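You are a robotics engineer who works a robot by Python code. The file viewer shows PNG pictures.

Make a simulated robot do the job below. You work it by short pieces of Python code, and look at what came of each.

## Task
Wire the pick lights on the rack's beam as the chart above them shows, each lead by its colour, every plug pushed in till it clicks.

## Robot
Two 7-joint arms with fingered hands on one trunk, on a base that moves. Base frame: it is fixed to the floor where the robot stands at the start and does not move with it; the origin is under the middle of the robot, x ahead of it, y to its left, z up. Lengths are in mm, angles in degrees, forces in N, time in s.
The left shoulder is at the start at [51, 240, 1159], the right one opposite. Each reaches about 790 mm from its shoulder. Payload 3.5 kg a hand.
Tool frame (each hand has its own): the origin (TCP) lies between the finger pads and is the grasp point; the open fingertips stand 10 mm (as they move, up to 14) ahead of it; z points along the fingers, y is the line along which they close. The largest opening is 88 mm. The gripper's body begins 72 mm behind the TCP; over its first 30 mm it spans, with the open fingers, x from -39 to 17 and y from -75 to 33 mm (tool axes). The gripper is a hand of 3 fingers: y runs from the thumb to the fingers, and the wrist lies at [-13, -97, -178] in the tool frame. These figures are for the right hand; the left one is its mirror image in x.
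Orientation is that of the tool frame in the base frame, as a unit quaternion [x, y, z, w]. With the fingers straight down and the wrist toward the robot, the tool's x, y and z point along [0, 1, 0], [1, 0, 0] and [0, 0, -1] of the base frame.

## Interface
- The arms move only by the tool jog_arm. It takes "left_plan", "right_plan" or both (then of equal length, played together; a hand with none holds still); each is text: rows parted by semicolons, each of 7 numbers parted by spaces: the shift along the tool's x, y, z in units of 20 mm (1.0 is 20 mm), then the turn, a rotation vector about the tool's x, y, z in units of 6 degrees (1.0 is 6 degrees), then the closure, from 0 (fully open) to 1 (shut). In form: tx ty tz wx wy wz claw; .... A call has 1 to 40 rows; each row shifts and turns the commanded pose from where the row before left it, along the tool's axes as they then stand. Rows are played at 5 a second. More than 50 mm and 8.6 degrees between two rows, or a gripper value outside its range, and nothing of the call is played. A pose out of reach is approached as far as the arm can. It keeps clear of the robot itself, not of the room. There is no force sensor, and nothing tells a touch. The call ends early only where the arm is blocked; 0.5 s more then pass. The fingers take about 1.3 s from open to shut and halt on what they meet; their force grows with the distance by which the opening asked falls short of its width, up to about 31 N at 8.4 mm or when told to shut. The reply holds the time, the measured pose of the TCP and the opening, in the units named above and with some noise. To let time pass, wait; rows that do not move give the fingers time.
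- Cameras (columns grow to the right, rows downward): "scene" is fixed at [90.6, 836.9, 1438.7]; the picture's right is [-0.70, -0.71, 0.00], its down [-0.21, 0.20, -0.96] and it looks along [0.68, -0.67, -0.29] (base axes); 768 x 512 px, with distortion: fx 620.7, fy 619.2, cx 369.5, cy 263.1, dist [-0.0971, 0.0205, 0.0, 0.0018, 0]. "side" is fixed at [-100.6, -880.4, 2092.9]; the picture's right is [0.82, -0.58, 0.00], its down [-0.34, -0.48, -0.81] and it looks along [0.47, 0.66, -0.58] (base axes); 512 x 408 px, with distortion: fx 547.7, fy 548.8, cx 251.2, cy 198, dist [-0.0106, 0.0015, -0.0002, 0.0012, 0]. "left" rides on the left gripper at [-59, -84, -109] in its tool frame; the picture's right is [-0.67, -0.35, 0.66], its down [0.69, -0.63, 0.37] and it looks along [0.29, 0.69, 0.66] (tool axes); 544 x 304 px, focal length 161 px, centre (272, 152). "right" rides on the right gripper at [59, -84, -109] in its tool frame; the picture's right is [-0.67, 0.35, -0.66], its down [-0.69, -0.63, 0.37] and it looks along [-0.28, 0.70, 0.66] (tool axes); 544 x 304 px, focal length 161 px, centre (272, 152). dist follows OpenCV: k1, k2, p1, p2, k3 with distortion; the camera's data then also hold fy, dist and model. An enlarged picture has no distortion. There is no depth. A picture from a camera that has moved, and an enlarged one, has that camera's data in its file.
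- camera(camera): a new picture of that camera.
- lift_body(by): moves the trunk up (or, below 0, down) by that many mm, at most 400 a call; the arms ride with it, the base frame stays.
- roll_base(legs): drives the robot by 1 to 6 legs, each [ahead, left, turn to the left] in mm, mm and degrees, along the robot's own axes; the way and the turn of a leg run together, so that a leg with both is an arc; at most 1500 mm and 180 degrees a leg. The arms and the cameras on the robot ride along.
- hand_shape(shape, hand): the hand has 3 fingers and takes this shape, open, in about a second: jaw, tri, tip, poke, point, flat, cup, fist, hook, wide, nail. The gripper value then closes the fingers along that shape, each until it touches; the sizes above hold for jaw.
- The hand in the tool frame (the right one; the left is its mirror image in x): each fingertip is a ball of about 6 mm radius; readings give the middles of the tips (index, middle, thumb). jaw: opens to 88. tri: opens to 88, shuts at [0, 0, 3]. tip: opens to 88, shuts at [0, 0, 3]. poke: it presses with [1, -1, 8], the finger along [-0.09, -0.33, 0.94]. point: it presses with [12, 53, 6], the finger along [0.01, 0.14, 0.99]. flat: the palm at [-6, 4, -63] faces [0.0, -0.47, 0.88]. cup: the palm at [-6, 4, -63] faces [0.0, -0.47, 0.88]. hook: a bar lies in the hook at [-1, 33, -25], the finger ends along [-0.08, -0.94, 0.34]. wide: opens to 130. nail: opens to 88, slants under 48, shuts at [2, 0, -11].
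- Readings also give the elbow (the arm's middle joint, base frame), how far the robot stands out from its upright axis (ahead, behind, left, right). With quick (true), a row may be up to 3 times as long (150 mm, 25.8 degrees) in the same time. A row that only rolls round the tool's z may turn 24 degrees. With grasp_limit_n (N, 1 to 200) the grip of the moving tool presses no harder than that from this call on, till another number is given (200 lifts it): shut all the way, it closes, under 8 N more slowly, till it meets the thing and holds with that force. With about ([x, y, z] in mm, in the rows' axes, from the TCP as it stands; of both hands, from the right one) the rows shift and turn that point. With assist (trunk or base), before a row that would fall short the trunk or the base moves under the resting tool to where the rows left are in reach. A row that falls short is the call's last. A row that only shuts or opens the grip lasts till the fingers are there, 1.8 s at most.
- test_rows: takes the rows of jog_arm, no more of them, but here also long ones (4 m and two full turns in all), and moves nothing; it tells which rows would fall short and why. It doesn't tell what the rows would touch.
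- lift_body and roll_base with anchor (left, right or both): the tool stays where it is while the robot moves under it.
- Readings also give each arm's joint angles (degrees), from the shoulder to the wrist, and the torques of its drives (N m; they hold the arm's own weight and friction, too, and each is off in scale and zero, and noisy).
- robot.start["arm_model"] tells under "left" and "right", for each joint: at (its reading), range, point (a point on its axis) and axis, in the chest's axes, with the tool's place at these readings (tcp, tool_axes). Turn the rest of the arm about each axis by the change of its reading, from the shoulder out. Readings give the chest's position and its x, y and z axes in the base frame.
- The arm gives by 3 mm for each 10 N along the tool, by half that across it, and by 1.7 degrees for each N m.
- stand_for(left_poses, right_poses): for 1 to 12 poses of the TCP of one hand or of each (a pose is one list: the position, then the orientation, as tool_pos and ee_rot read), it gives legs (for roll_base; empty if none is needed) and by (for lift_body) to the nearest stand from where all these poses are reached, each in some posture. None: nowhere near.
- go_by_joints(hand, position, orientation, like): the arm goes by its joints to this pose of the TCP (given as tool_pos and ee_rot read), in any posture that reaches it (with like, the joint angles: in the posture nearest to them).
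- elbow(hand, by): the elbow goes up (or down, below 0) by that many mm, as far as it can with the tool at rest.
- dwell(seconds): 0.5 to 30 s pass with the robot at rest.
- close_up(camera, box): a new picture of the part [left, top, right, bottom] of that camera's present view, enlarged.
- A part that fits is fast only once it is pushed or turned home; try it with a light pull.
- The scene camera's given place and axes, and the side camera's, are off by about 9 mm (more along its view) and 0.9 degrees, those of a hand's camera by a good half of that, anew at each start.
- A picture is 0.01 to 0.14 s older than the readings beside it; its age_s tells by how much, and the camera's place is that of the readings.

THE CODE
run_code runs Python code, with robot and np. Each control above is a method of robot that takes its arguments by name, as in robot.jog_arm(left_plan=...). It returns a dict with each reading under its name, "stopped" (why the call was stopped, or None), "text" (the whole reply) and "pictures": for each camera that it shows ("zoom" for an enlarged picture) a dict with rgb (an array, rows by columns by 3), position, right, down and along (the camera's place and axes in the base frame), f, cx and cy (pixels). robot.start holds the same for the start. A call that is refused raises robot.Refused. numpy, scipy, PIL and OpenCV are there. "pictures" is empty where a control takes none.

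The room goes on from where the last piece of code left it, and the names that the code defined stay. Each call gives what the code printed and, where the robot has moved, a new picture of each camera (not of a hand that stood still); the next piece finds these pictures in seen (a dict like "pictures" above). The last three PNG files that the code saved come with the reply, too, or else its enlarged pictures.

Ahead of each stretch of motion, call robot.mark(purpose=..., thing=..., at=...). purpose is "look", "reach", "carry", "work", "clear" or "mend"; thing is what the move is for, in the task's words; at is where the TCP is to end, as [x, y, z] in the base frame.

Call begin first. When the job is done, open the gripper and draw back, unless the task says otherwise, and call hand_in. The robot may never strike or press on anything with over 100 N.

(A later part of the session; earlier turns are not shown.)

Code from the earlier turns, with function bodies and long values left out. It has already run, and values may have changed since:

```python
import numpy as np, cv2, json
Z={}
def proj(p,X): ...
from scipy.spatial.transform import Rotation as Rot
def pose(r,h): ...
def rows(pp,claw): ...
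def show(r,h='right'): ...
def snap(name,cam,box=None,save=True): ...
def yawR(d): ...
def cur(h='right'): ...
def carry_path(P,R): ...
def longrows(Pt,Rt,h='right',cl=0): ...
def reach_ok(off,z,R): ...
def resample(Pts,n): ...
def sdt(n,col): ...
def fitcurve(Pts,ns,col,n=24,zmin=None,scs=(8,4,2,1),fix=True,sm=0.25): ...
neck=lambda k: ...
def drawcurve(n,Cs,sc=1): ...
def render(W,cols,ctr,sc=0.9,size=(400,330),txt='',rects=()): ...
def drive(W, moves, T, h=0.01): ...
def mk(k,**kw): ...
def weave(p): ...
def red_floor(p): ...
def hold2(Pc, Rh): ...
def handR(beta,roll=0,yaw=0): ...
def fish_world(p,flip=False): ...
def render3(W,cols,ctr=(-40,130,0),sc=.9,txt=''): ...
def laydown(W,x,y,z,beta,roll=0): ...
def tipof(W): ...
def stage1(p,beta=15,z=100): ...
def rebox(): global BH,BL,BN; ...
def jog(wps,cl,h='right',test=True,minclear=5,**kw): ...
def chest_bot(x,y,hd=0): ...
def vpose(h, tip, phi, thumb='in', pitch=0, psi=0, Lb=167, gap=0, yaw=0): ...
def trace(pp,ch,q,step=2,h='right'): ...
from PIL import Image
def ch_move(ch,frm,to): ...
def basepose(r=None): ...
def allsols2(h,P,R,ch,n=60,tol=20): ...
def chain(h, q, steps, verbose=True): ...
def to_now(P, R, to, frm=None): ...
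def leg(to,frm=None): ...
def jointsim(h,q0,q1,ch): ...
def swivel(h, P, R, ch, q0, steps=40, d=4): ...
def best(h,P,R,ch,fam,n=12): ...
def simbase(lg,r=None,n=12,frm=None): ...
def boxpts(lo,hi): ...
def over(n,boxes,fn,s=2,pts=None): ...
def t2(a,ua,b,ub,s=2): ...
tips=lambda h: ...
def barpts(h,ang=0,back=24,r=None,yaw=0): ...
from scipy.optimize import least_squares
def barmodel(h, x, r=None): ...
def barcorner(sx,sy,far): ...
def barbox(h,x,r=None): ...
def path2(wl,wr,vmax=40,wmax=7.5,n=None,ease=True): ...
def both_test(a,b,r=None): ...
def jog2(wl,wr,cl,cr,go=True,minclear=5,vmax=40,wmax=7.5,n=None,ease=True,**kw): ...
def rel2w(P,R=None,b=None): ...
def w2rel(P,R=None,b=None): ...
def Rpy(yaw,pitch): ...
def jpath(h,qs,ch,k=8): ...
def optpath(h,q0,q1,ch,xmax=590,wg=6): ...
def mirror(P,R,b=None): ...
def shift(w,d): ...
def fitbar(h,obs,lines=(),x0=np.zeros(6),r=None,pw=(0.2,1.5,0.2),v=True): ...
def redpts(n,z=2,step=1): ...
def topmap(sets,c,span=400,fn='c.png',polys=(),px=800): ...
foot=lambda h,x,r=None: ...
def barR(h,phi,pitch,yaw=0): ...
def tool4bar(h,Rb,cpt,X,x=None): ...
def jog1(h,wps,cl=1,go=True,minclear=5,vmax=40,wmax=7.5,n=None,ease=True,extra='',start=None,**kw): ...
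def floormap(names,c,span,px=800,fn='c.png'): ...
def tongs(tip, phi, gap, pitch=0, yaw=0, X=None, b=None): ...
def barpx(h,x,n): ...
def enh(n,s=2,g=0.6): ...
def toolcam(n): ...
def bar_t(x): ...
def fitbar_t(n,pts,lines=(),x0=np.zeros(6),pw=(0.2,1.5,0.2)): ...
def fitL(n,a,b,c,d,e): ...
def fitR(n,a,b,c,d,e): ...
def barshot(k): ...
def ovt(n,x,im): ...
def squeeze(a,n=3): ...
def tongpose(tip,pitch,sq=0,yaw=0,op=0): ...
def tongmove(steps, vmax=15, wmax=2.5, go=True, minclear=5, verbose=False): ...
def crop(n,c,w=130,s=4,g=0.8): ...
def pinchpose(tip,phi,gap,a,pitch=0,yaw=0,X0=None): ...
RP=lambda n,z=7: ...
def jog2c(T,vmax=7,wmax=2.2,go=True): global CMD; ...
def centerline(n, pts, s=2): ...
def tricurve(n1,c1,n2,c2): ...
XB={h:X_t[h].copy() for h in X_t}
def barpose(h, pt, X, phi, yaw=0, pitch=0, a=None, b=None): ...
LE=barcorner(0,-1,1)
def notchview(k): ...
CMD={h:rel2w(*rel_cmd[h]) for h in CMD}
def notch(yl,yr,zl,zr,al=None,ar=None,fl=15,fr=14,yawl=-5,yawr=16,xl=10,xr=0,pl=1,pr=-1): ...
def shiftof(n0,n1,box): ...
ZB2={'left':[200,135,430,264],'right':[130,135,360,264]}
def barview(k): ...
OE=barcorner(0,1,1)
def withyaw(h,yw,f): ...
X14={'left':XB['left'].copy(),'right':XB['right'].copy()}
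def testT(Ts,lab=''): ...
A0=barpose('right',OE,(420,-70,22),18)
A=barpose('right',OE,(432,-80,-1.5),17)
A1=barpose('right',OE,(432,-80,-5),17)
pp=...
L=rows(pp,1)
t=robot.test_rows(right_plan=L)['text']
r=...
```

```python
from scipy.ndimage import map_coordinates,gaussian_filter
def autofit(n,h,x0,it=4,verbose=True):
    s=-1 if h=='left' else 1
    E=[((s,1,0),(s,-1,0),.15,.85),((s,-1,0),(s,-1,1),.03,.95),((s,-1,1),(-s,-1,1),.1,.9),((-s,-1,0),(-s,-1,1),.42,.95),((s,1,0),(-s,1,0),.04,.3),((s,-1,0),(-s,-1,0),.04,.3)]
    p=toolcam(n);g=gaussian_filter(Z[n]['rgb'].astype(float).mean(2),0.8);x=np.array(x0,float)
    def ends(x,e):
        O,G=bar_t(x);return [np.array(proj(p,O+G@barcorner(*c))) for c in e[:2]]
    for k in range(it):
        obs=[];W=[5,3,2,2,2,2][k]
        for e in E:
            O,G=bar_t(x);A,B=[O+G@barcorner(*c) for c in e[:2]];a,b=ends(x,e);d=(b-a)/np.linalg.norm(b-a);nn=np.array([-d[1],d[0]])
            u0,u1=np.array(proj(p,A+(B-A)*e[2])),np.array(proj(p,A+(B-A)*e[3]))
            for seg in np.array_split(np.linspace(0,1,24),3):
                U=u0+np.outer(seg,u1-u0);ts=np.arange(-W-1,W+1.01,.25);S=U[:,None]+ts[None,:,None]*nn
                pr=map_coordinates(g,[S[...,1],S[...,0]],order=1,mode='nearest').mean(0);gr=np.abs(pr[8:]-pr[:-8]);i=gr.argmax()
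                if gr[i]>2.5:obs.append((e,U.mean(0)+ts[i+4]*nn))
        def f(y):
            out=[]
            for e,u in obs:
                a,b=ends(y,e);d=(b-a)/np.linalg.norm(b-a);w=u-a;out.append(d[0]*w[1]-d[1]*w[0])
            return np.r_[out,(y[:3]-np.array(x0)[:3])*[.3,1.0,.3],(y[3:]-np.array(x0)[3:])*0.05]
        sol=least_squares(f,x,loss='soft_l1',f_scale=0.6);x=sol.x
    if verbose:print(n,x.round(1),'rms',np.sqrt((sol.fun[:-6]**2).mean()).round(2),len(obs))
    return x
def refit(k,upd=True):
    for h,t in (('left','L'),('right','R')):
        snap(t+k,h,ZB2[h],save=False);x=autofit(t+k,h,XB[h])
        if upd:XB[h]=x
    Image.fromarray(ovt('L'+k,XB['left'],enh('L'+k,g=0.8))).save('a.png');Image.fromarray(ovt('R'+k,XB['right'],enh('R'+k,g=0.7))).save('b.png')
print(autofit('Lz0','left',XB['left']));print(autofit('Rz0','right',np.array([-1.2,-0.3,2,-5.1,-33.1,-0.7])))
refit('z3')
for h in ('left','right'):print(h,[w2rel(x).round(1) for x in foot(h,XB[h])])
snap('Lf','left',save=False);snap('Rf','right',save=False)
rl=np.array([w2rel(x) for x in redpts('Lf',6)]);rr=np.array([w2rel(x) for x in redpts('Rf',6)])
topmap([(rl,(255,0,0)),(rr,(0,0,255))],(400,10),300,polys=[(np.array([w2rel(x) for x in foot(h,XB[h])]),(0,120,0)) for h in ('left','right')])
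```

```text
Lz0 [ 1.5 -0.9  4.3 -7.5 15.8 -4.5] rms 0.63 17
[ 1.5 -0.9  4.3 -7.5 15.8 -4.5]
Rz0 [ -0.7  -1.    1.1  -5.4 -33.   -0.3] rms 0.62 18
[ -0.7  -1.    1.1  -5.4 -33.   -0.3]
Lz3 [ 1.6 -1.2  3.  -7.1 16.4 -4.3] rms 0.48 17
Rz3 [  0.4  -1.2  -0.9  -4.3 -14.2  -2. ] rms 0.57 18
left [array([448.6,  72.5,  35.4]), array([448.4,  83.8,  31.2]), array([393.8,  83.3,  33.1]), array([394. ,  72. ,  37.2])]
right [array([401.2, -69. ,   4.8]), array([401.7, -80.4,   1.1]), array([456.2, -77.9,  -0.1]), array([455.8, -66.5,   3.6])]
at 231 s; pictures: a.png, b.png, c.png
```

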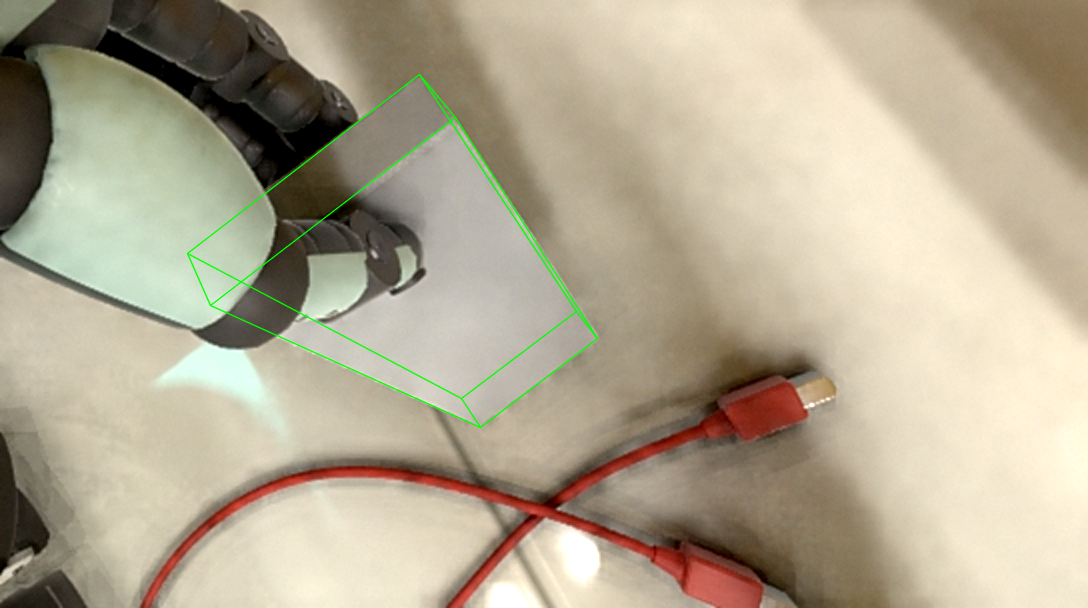

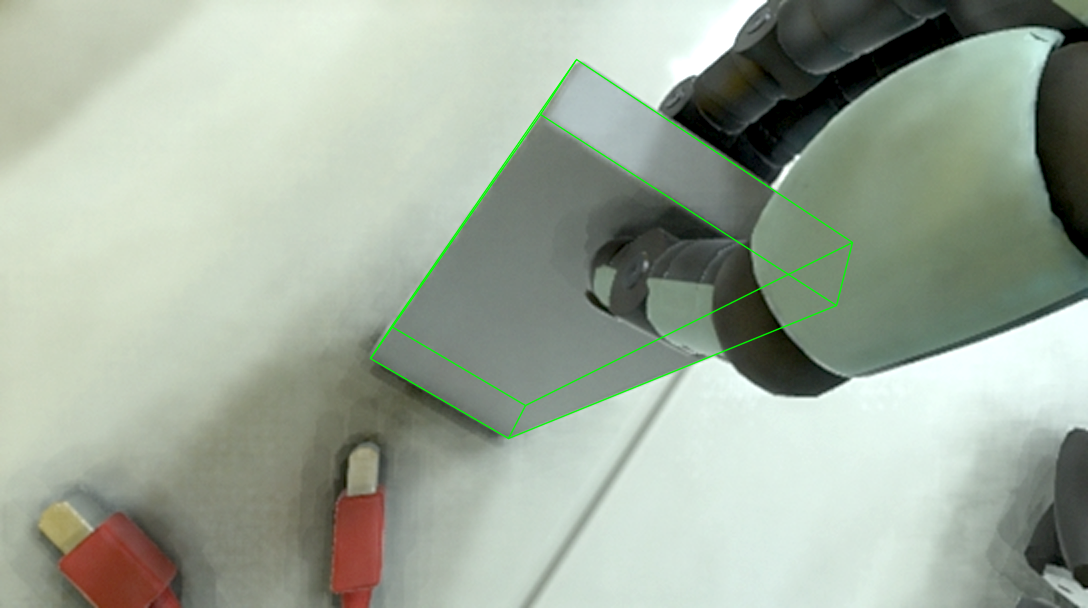

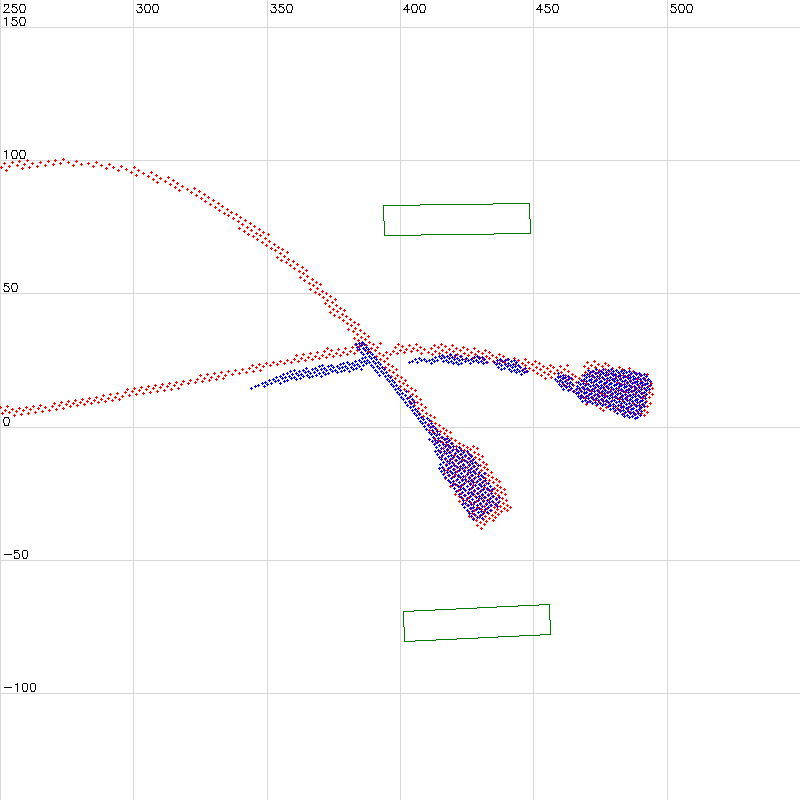

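```python
XB['left']=np.array([1.6,-1.1,3.0,-7.0,16.3,-3]);XB['right']=np.array([0.4,-1.0,-0.9,-4.5,-13.7,-1.5])
DZ={'left':-3.5,'right':-1.5}   # command offset of the edge height
def duo(c,gap,phi,yaw,z,a=None,pitch=0,tw=0,dl=(0,0,0),dr=(0,0,0),pt=None):
    G=yawR(yaw)@Rot.from_euler('y',-pitch,degrees=True).as_matrix();o={}
    for h,s,d in (('left',1,dl),('right',-1,dr)):
        aa=a[h] if isinstance(a,dict) else a
        o[h]=barpose(h,LE if pt is None else pt[h],np.array([c[0],c[1],z+DZ[h]])+G@(np.array([0,s*gap/2,0])+d),phi,yaw-s*tw,pitch,aa)
    return o
c0=np.array([427,-20])+6*np.array([np.cos(np.radians(-37)),np.sin(np.radians(-37))])
T0=duo(c0,38,20,-35,7,dl=(0,6,24),dr=(0,-20,3));T1=duo(c0,38,20,-37,7)
T2=duo(c0,13,20,-37,7);T3=duo(c0,13,14,-37,7,a=-20);T4=duo((476,-25),13,14,-30,12,a=-20,pitch=8)
testT([T0,T1]);testT([T0,T1,T2]);testT([T0,T1,T2,T3]);testT([T0,T1,T2,T3,T4])
def footof(h,T,a=None):
    x=XB[h].copy()
    if a is not None:x[3]=a
    P,R=T[h];O,G=bar_t(x);return np.array([w2rel(P+R@(O+G@barcorner(sx,sy,1))) for sx,sy in ((1,1),(1,-1),(-1,-1),(-1,1))])
topmap([(rl,(255,0,0)),(rr,(0,0,255))],(430,0),200,polys=[(footof(h,T),col) for h in ('left','right') for T,col in ((T0,(200,200,0)),(T1,(0,120,0)))]+[(footof(h,T4,-20),(200,0,200)) for h in ('left','right')])
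```

```text
ik fails 7 False True
7 rows; room (29, 15, 'low', 'L', 7) hand-hand 37 margin 2 qL [ 56.  -5. -25.  11. 153.  25. -69.] qR [ 42.  -1. -46.  38. 155.  71.  -5.]
     OK
 ik fails 7 False True
7 rows; room (28, 15, 'low', 'L', 6) hand-hand 12 margin 2 qL [ 56.  -6. -25.  11. 151.  26. -66.] qR [ 44.  -3. -45.  32. 155.  69.  -4.]
     OK
 ik fails 6 False True
ik fails 8 False True
8 rows; room (23, 15, 'low', 'L', 8) hand-hand -1 margin 2 qL [  70.  -17.  145.    4.  162. -112.  147.] qR [ 39.   1. -45.  43. 154.  62.  -1.]
     OK
 ik fails 7 False True
ik fails 8 False True
ik fails 9 False True
ik fails 10 False True
10 rows; room (-106, 12, 'bench', 'L', 9) hand-hand 19 margin 2 qL [ 168.  145.  110.    4.   88. -162.  -73.] qR [ 44.  -2. -48.  33. 146.  58.   5.]
     OK
at 231 s; pictures: scene, side, c.png
```

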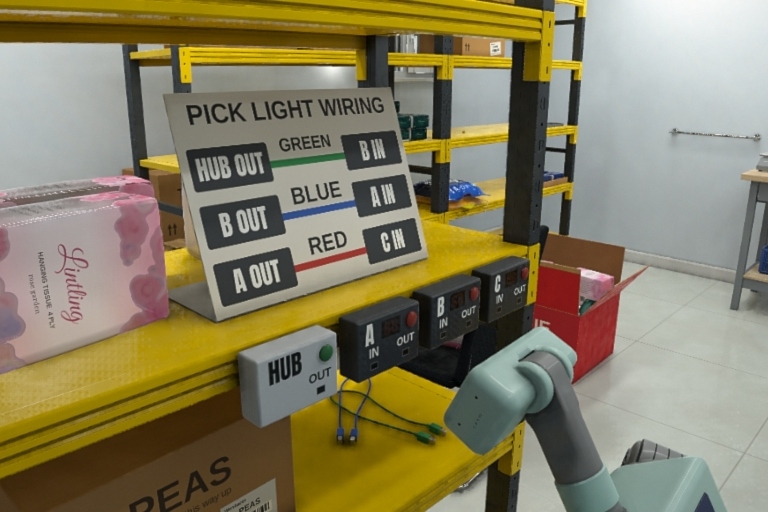

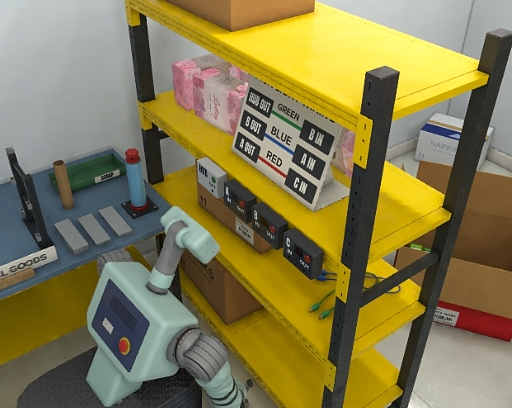

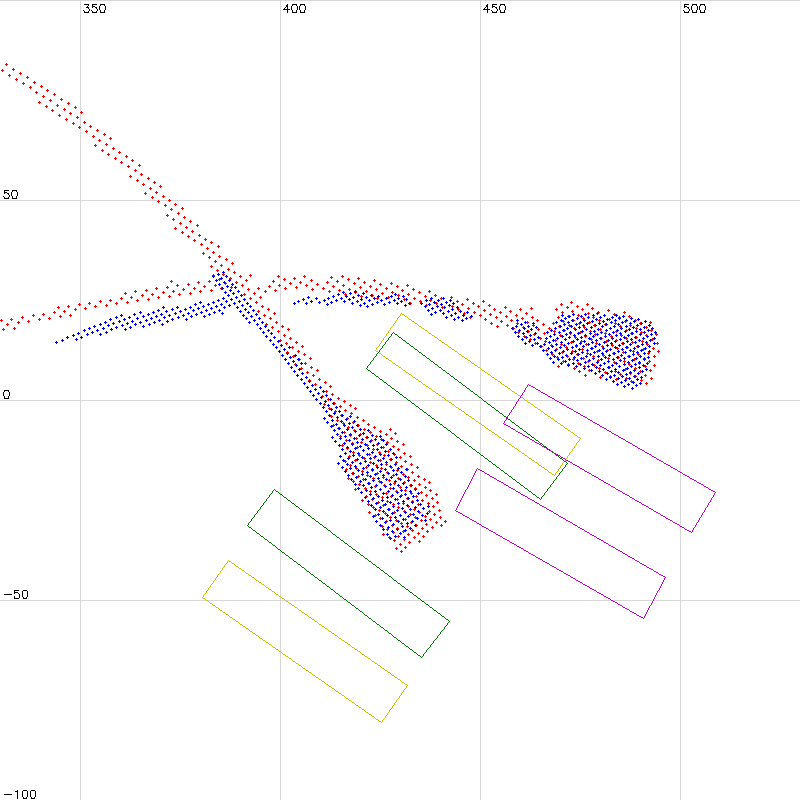

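```python
def duo(c,gap,phi,yaw,z,a=None,pitch=0,tw=0,dl=(0,0,0),dr=(0,0,0),off=0):
    # off: place on the edge (mm ahead of its middle) that goes to c
    G=yawR(yaw)@Rot.from_euler('y',-pitch,degrees=True).as_matrix();o={}
    for i,(h,s,d) in enumerate((('left',1,dl),('right',-1,dr))):
        g=lambda v:v[i] if isinstance(v,(tuple,list)) else v
        o[h]=barpose(h,LE+[-s*off,0,0],np.array([c[0],c[1],z+DZ[h]])+G@(np.array([0,s*gap/2,0])+d),g(phi),yaw-s*tw,pitch,g(a))
    return o
def qtest(Ts,lab=''):
    a,b=path2([CMD['left']]+[t['left'] for t in Ts],[CMD['right']]+[t['right'] for t in Ts],45,8);print(lab,end=' ');return both_test(a,b)
c0=(427,-20)
print(footof('left',duo(c0,0,15,0,0,off=10)))
for yaw,pitch,off in ((-30,6,0),(-30,8,5),(-33,8,0),(-26,6,0)):
    T1=duo(c0,40,(17,22),yaw,7,pitch=pitch,off=off);T2=duo(c0,13,(17,22),yaw,7,pitch=pitch,off=off);T3=duo(c0,13,(13,16),yaw,7,a=-20,pitch=pitch,off=off)
    T4=duo((472,54),13,14.5,-8,9,a=-20,pitch=pitch,off=off)
    print(yaw,pitch,off,footof('left',T1)[:,2].round(1));qtest([T1]);qtest([T1,T2]);qtest([T1,T2,T3]);qtest([T1,T2,T3,T4])
```

```text
[[389.7  -8.4  -6.6]
 [389.7 -20.   -3.5]
 [444.3 -20.   -3.5]
 [444.3  -8.4  -6.6]]
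-30 6 0 [-2.8  0.6  6.4  2.9]
 6 rows; room (35, 15, 'low', 'R', 0) hand-hand 33 margin 2 qL [ 39.  -3. -24.  36. 134.  33. -57.] qR [ 38.   0. -51.  39. 146.  68.   1.]
 6 rows; room (35, 15, 'low', 'R', 0) hand-hand 6 margin 2 qL [ 39.  -4. -24.  35. 131.  34. -55.] qR [ 40.  -3. -50.  34. 146.  66.   2.]
 8 rows; room (35, 15, 'low', 'R', 0) hand-hand 10 margin 2 qL [ 38.  -1. -25.  39. 156.  29. -73.] qR [ 36.   1. -51.  43. 145.  59.   6.]
 ik fails 10 True False
10 rows; room (35, 15, 'low', 'R', 0) hand-hand 19 margin 2 qL [ 34.   2. -15.  45. 152.  33. -61.] qR [ 52. -10. -43.  17. 148.  42. -10.]
-30 8 5 [-4.5 -1.   6.6  3.1]
 6 rows; room (35, 15, 'low', 'R', 0) hand-hand 33 margin 2 qL [ 36.  -2. -24.  38. 131.  31. -54.] qR [ 38.  -2. -52.  36. 143.  67.   6.]
 6 rows; room (35, 15, 'low', 'R', 0) hand-hand 6 margin 2 qL [ 36.  -3. -24.  37. 128.  31. -52.] qR [ 40.  -5. -51.  31. 143.  65.   7.]
 8 rows; room (35, 15, 'low', 'R', 0) hand-hand 10 margin 2 qL [ 35.   0. -27.  41. 154.  27. -69.] qR [ 36.  -0. -52.  40. 141.  59.  11.]
 ik fails 10 True False
10 rows; room (35, 15, 'low', 'R', 0) hand-hand 22 margin 2 qL [ 32.   2. -16.  46. 149.  30. -57.] qR [ 51. -11. -47.  16. 145.  42.  -4.]
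-33 8 0 [-3.8 -0.3  7.3  3.8]
 6 rows; room (35, 15, 'low', 'R', 0) hand-hand 33 margin 2 qL [ 38.  -2. -24.  37. 134.  29. -57.] qR [ 38.  -3. -52.  35. 143.  67.   8.]
 7 rows; room (35, 15, 'low', 'R', 0) hand-hand 6 margin 2 qL [ 37.  -3. -24.  36. 131.  30. -55.] qR [ 41.  -6. -50.  29. 143.  65.   9.]
 8 rows; room (35, 15, 'low', 'R', 0) hand-hand 8 margin 2 qL [ 37.   1. -28.  39. 159.  26. -74.] qR [ 37.  -1. -52.  39. 141.  59.  13.]
 ik fails 10 True False
ik fails 11 True False
11 rows; room (35, 15, 'low', 'R', 0) hand-hand 13 margin 2 qL [ 32.   2. -15.  46. 149.  30. -58.] qR [ 51. -10. -45.  17. 144.  42.  -5.]
-26 6 0 [-2.8  0.6  6.4  2.9]
 6 rows; room (35, 15, 'low', 'R', 0) hand-hand 33 margin 2 qL [ 37.  -3. -24.  37. 131.  36. -53.] qR [ 38.   2. -52.  41. 146.  67.  -2.]
 6 rows; room (35, 15, 'low', 'R', 0) hand-hand 6 margin 2 qL [ 38.  -5. -24.  36. 128.  36. -51.] qR [ 40.  -1. -51.  37. 146.  65.  -1.]
 7 rows; room (35, 15, 'low', 'R', 0) hand-hand 10 margin 2 qL [ 36.  -2. -24.  40. 150.  30. -68.] qR [ 36.   3. -51.  45. 146.  57.   2.]
 ik fails 9 True False
9 rows; room (35, 15, 'low', 'R', 0) hand-hand 14 margin 2 qL [ 34.   2. -16.  45. 152.  33. -60.] qR [ 52. -10. -43.  17. 148.  42. -10.]
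at 231 s; pictures: none, as the robot has not moved
```

```python
c0=(428,-21)
T0=duo(c0,40,(17,21),-28,8.5,pitch=5,dl=(0,4,22),dr=(0,-18,4));T1=duo(c0,40,(17,22),-31,8.5,pitch=5)
topmap([(rl,(255,0,0)),(rr,(0,0,255))],(430,0),200,polys=[(footof(h,T),col) for h in ('left','right') for T,col in ((T0,(200,200,0)),(T1,(0,120,0)))])
print(footof('left',T1).round(1))
robot.mark(purpose='mend',thing='red lead on the floor: pinch its plug between the bars',at=[float(v) for v in T1['left'][0]])
r=jog2c([T0,T1],vmax=14,wmax=3.5)
if r: barview('z4');print([[w2rel(x).round(1) for x in foot(h,XB[h])] for h in ('left','right')])
```

```text
[[421.2  19.8  -0.9]
 [415.   10.2   2.6]
 [461.6 -17.9   7.4]
 [467.8  -8.2   3.9]]
12 rows; room (35, 15, 'low', 'R', 0) hand-hand 33 margin 2 qL [ 40.  -3. -25.  36. 137.  35. -61.] qR [ 38.   1. -50.  41. 147.  68.  -1.]
t 234.0 stopped None | left [612.1 288.1 166.2] open 9.0 q [39.1, -2.4, -24.5, 37.9, 137.6, 35.4, -62.3] elbow [370.1, 406.8, 567.7] clear (66, 15, 'low')
t 234.0 stopped None | right [539.2 140.7 155.2] open 10.1 q [35.2, -1.0, -42.5, 42.2, 141.3, 68.1, -4.7] elbow [377.5, 17.5, 567.0] clear (104, 15, 'low')
   err left [ 2.2 -0.5  2.4] [ 0.1 -0.2 -0.2] [[-4.8, 8.9, 3.6], [9.8, 9.5, 3.0], [0.8, -12.5, 2.6]] [4.73, -0.93, 0.49, 2.76, -0.01, -0.08, 0.08]
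   err right [ 1.6  0.8 -1.3] [ 0.1 -0.3 -0.3] [[6.0, 8.9, 3.0], [-8.8, 10.2, 2.9], [0.6, -12.3, 2.1]] [5.44, -2.45, -0.17, 1.91, -0.15, 0.05, -0.03]
[[array([463.9, -19. ,  10.1]), array([470. ,  -9.3,   6.6]), array([423.3,  18.6,   1.7]), array([417.2,   8.9,   5.3])], [array([395.2, -23. ,   3.3]), array([389.8, -32.7,  -1.2]), array([436.7, -60.4,   3.5]), array([442. , -50.6,   7.9])]]
at 234 s; pictures: scene, right, left, side, c.png, a.png, b.png
```

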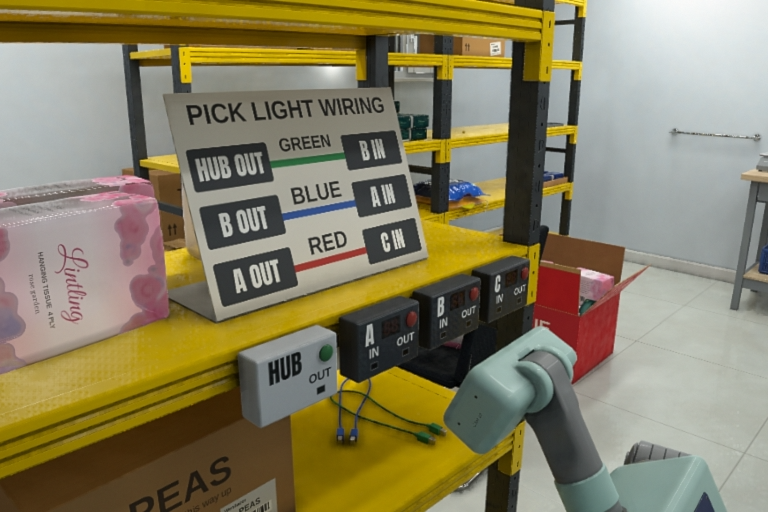

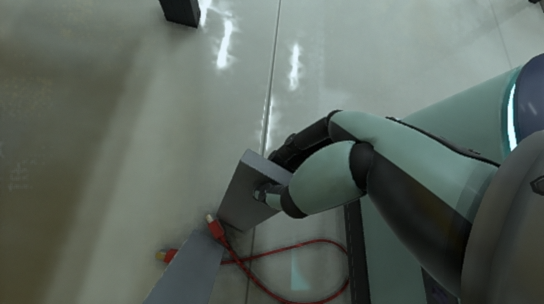

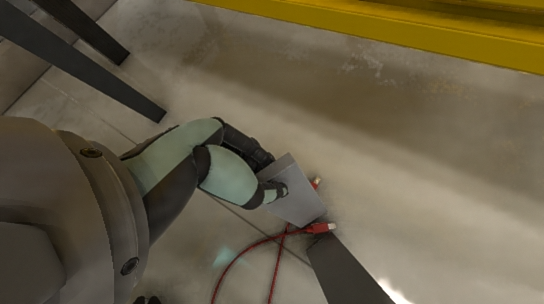

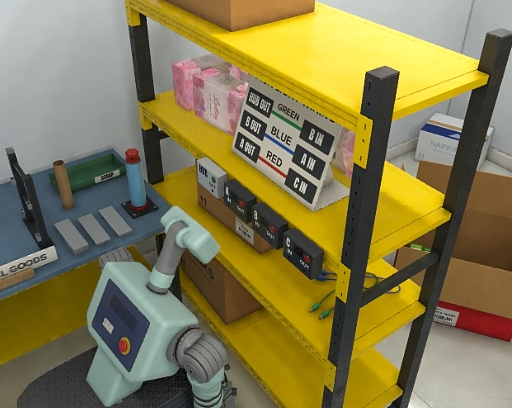

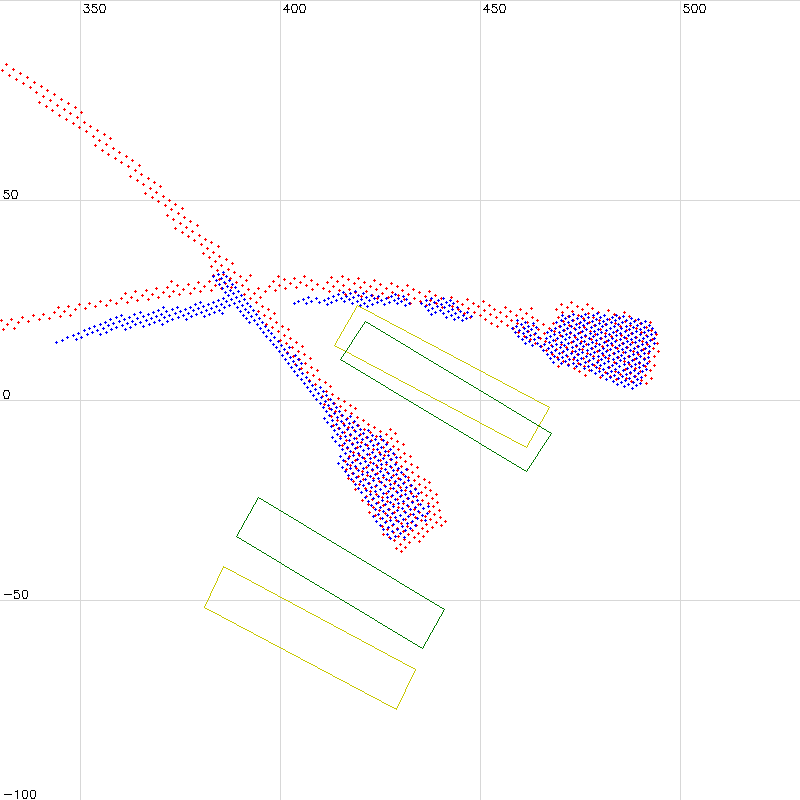

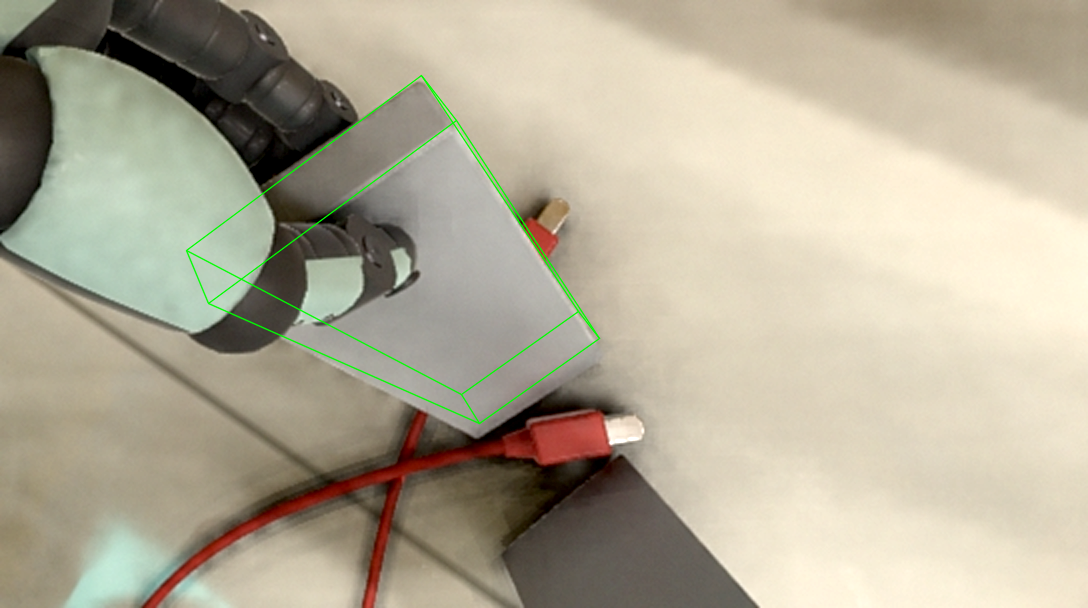

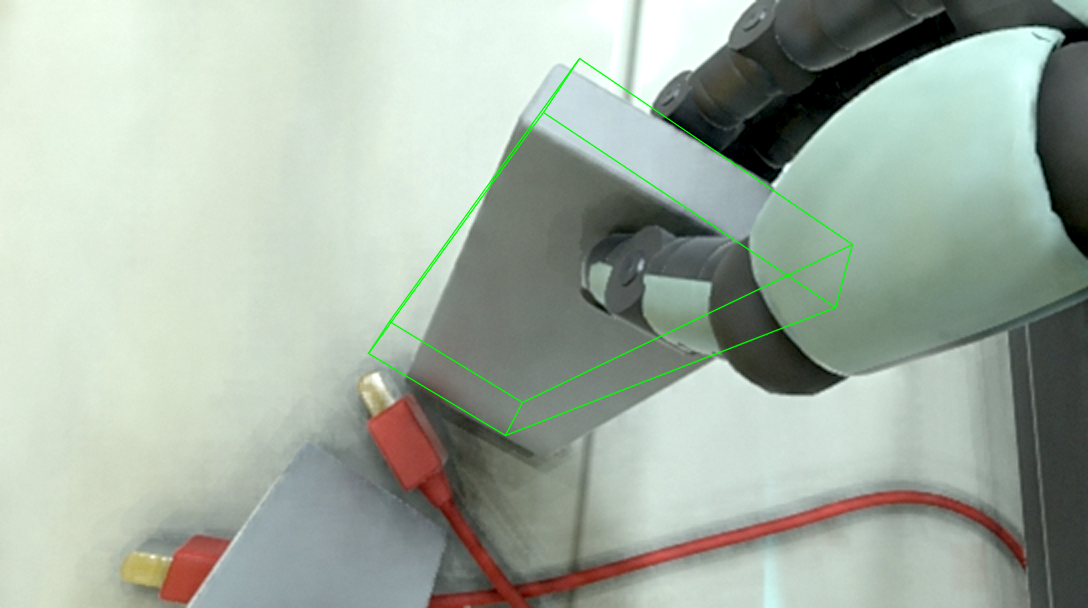

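```python
XB['right']=fitR('Rz4',(560,63),(520,122),(406,378),(545,455),(690,365))
XB['left']=fitL('Lz4',(419,79),(455,131),(603,355),(476,437),(300,348))
print([[w2rel(x).round(1) for x in foot(h,XB[h])] for h in ('left','right')])
notchview('z4')
def feetmap(k,c=(430,0),span=200,z=6,extra=()):
    global rl,rr
    snap('Lf'+k,'left',save=False);snap('Rf'+k,'right',save=False)
    rl=np.array([w2rel(x) for x in redpts('Lf'+k,z)]);rr=np.array([w2rel(x) for x in redpts('Rf'+k,z)])
    topmap([(rl,(255,0,0)),(rr,(0,0,255))],c,span,polys=[(np.array([w2rel(x) for x in foot(h,XB[h])]),(0,120,0)) for h in ('left','right')]+list(extra))
feetmap('z4')
```

```text
Rz4 [ -0.3   0.4   2.   -4.2 -19.2  -2.5] res [-1.5  1.1  1.  -1.6 -0.2  0.4 -0.2 -1.1  1.6]
Lz4 [ 3.1 -0.7  3.6 -5.  16.9 -0.6] res [ 0.9  1.6 -1.1 -1.7 -0.6  0.6  0.5 -0.6  0.3]
[[array([458.4, -22.1,  10.5]), array([464.9, -12.8,   6.7]), array([419.6,  17.2,   1.5]), array([413. ,   7.9,   5.3])], [array([381.2, -16.4,   1.7]), array([376.2, -26.3,  -2.8]), array([424.6, -51.4,  -2.5]), array([429.7, -41.5,   2. ])]]
at 234 s; pictures: a.png, b.png, c.png
```

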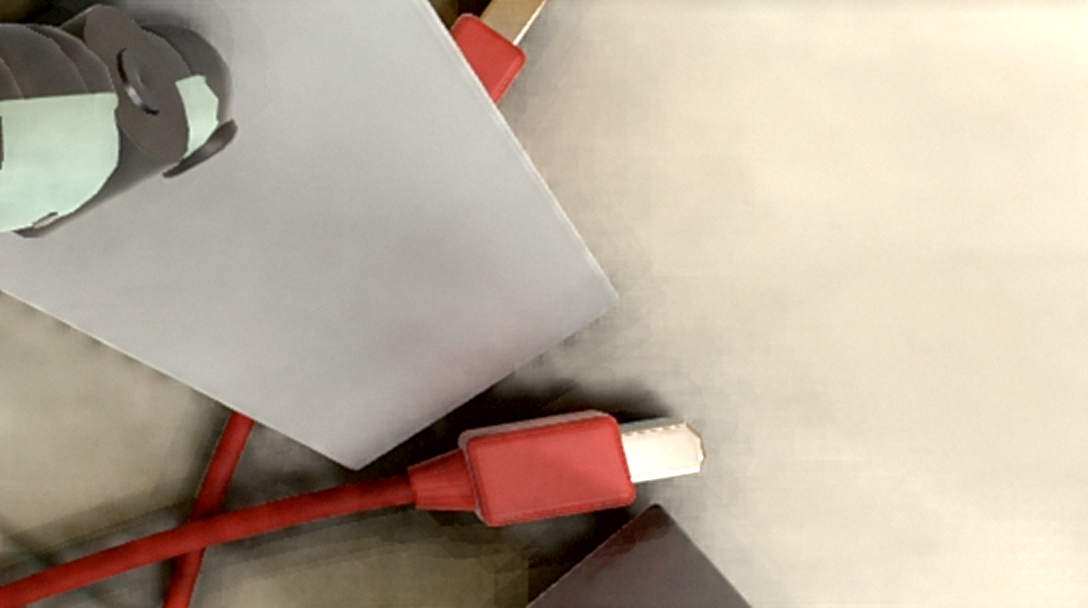

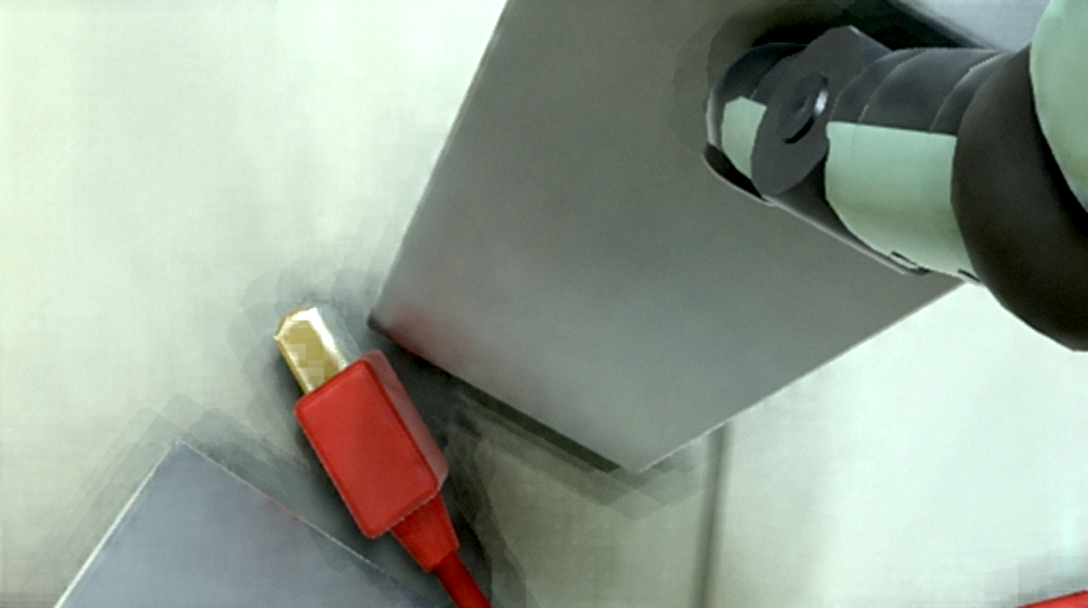

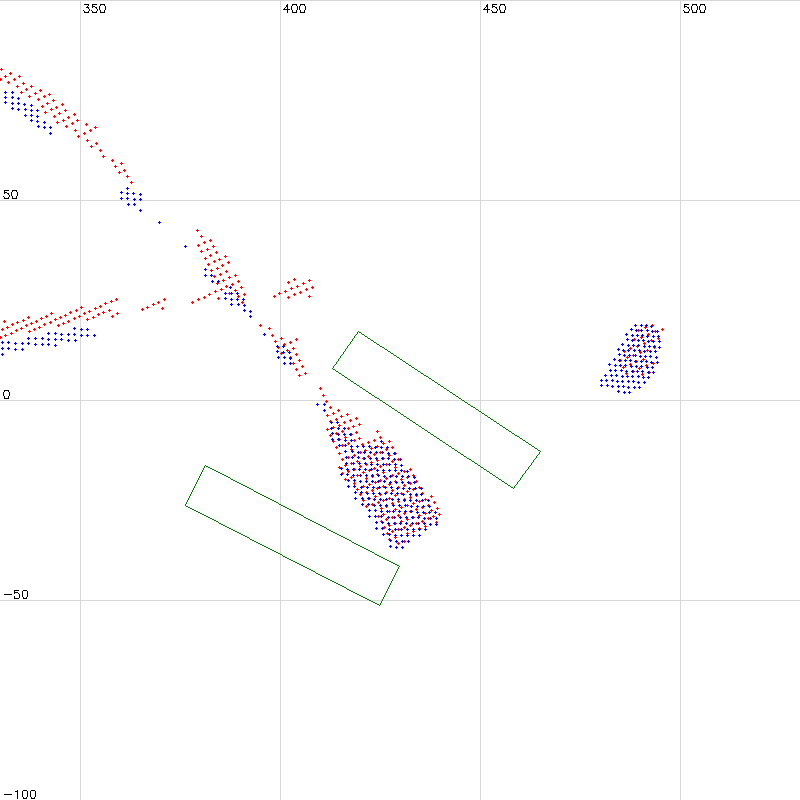

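```python
DZ={'left':-3.5,'right':0.5}
T1=duo(c0,38,(17,22),-31,8.5,pitch=5);T2=duo(c0,12,(18,22),-31,8.5,pitch=5)
r=jog2c([T1,T2],vmax=8,wmax=2.5)
if r: barview('z5');print([[w2rel(x).round(1) for x in foot(h,XB[h])] for h in ('left','right')])
```

```text
6 rows; room (67, 15, 'low', 'L', 2) hand-hand -2 margin 17 qL [ 40.  -5. -24.  34. 132.  36. -55.] qR [ 38.  -6. -43.  34. 136.  68.   6.]
at 234 s; pictures: scene, side
```

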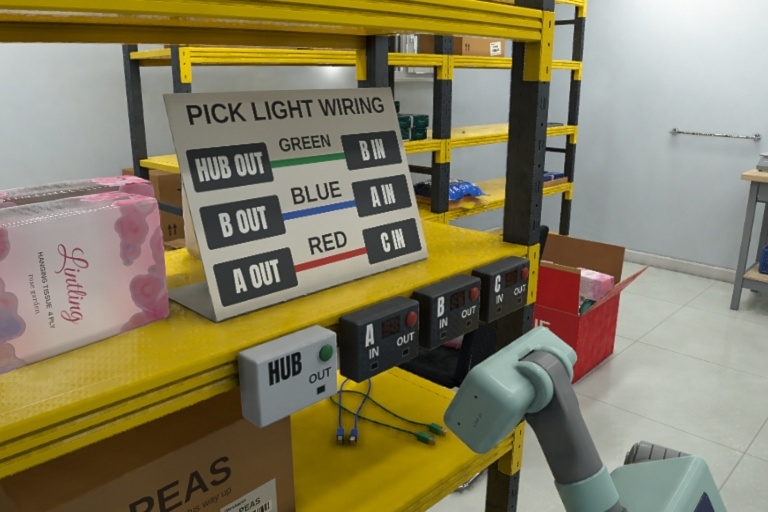

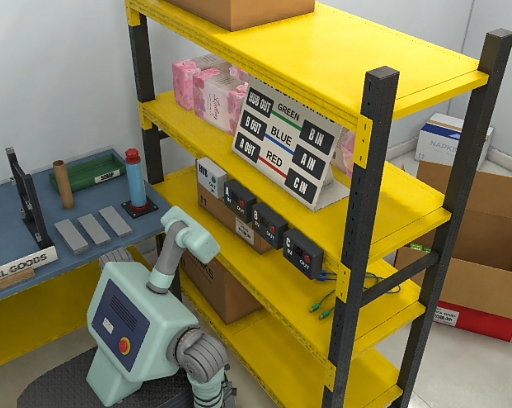

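```python
T1=duo(c0,38,(18,22),-31,8.5,pitch=5);T2=duo(c0,13,(20,22),-31,8.5,pitch=5);T2b=duo(c0,13,(18,20),-31,8.5,pitch=5,a=-9)
r=jog2c([T1,T2,T2b],vmax=8,wmax=2.5)
if r:
    XB['left'][3]=-9;XB['right'][3]=-9
    barview('z5');print([[w2rel(x).round(1) for x in foot(h,XB[h])] for h in ('left','right')])
```

```text
7 rows; room (64, 15, 'low', 'L', 3) hand-hand 12 margin 18 qL [ 40.  -3. -23.  35. 141.  33. -63.] qR [ 37.  -4. -44.  37. 135.  66.   6.]
t 236.0 stopped None | left [608.8 278.5 165.5] open 9.4 q [39.8, -0.9, -29.3, 38.5, 145.2, 36.5, -61.7] elbow [371.8, 412.9, 572.3] clear (65, 15, 'low')
t 236.0 stopped None | right [545.9 156.  165.1] open 10.2 q [38.5, -0.9, -53.5, 40.0, 142.2, 69.0, 8.8] elbow [389.1, 24.5, 569.6] clear (114, 15, 'low')
   err left [ 2.4 -0.2  1.7] [ 0.1 -0.  -0.2] [[-4.8, 8.9, 3.6], [9.8, 9.5, 3.0], [0.8, -12.5, 2.6]] [4.39, -1.05, 0.36, 2.77, 0.04, -0.17, 0.09]
   err right [ 0.9 -0.8  1.3] [ 0.6 -0.2 -0.6] [[6.0, 8.9, 3.0], [-8.8, 10.2, 2.9], [0.3, -11.8, 1.6]] [5.78, -2.55, -0.48, 2.38, -0.34, -0.12, -0.02]
[[array([457. , -30.7,   9.2]), array([463.1, -21.1,   5.5]), array([416.5,   6.9,   0.8]), array([410.3,  -2.8,   4.5])], [array([402.3, -13.4,   8.2]), array([396.9, -23.3,   4.1]), array([443.9, -50.7,   9. ]), array([449.2, -40.8,  13.2])]]
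at 236 s; pictures: scene, right, left, side, a.png, b.png
```

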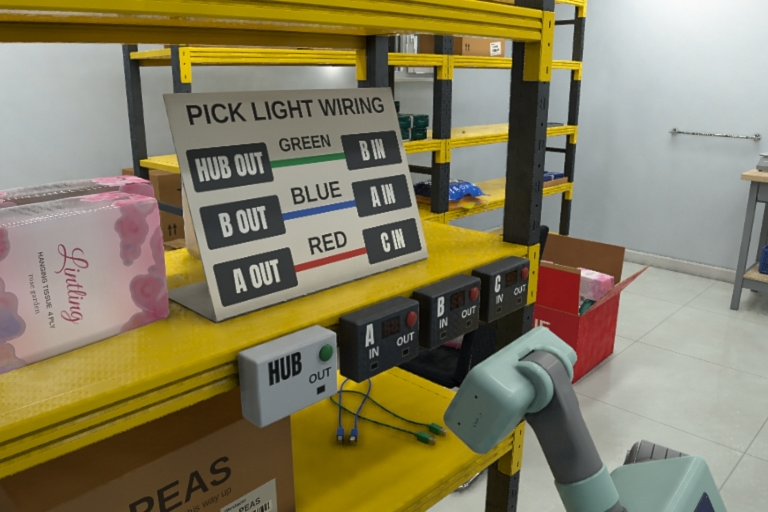

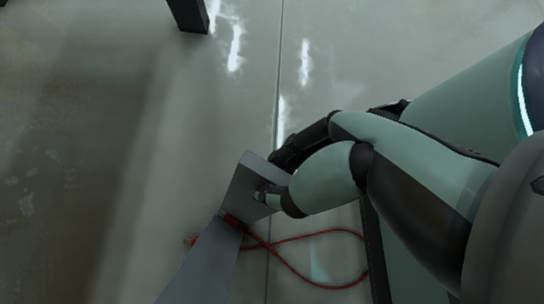

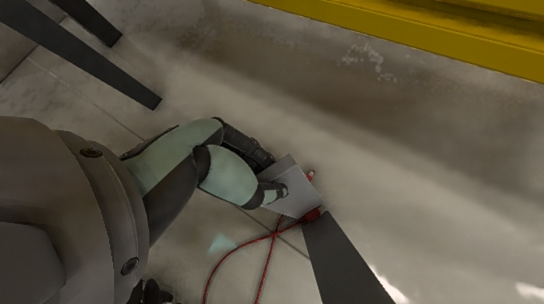

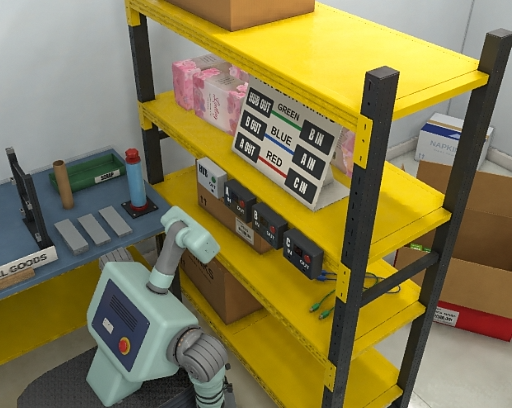

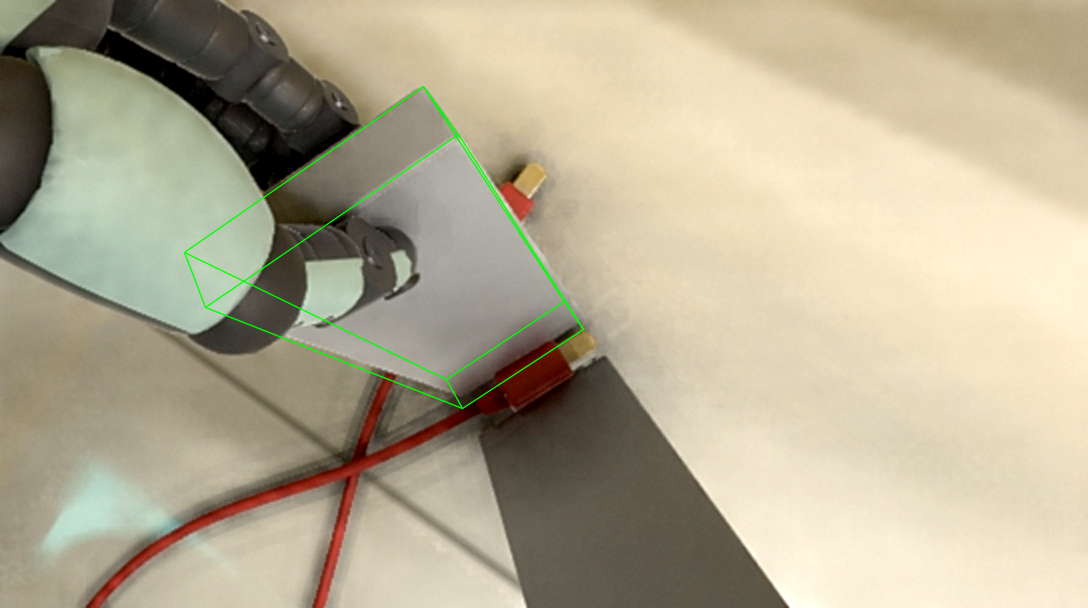

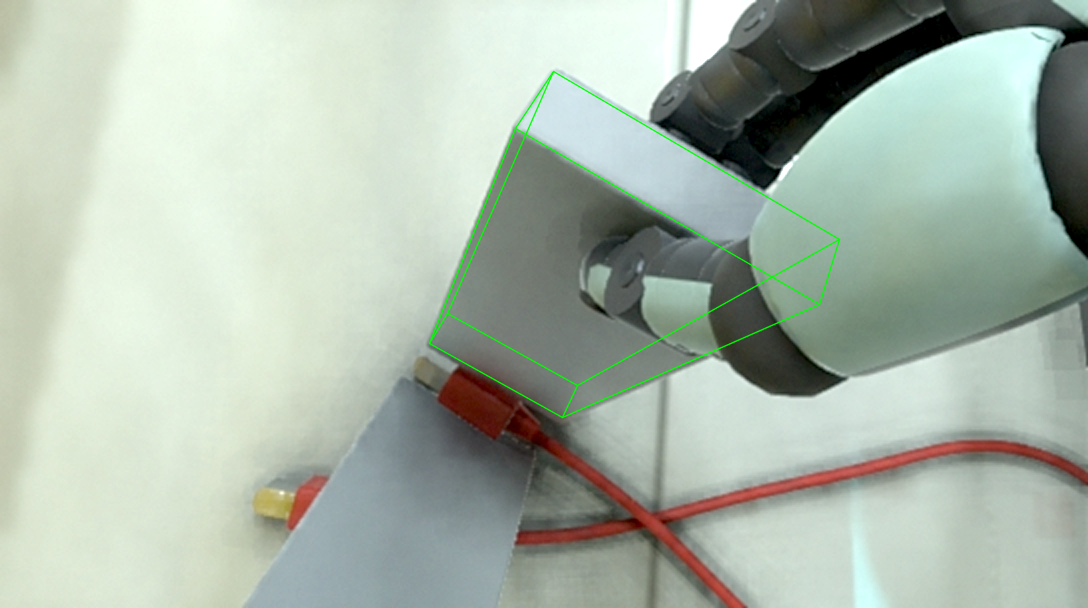

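```python
DZ={'left':-3.5,'right':-1.0}
T3=duo(c0,13,(13,15),-31,8.5,pitch=5,a=-21)
r=jog2c([T3],vmax=8,wmax=2.5)
if r:
    XB['left'][3]=-21;XB['right'][3]=-21
    barview('z6');print([[w2rel(x).round(1) for x in foot(h,XB[h])] for h in ('left','right')])
```

```text
5 rows; room (66, 15, 'low', 'L', 0) hand-hand 17 margin 3 qL [ 40.   1. -30.  39. 161.  32. -72.] qR [ 37.   0. -54.  42. 141.  62.  14.]
t 237.3 stopped None | left [602.9 268.7 170.6] open 9.3 q [39.0, 1.1, -30.3, 41.3, 159.8, 33.3, -71.6] elbow [368.5, 422.3, 568.2] clear (67, 15, 'low')
t 237.3 stopped None | right [551.5 169.2 167.5] open 10.6 q [36.5, 0.8, -53.7, 43.5, 140.5, 62.6, 12.5] elbow [384.4, 16.2, 565.4] clear (119, 15, 'low')
   err left [2.6 0.7 3. ] [-0.6 -0.4  0.1] [[-3.9, 7.1, 3.3], [9.8, 9.5, 3.0], [0.2, -14.3, 3.8]] [4.07, -2.53, 0.2, 3.01, 0.37, -0.3, 0.17]
   err right [ 1.2 -0.1  0.7] [ 0.2 -0.5 -0.5] [[5.2, 7.7, 2.1], [-8.7, 11.1, 3.3], [0.0, -12.9, 1.5]] [6.87, -3.28, -0.45, 3.01, -0.56, -0.68, -0.03]
[[array([459.2, -27.1,  10.2]), array([465.4, -17.1,   7.6]), array([418.6,  10.5,   2.6]), array([412.4,   0.6,   5.1])], [array([401.6, -11.6,   5.9]), array([396.1, -21.8,   2.8]), array([443.1, -49.1,   7.4]), array([448.7, -38.9,  10.5])]]
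at 238 s; pictures: scene, right, left, side, a.png, b.png
```

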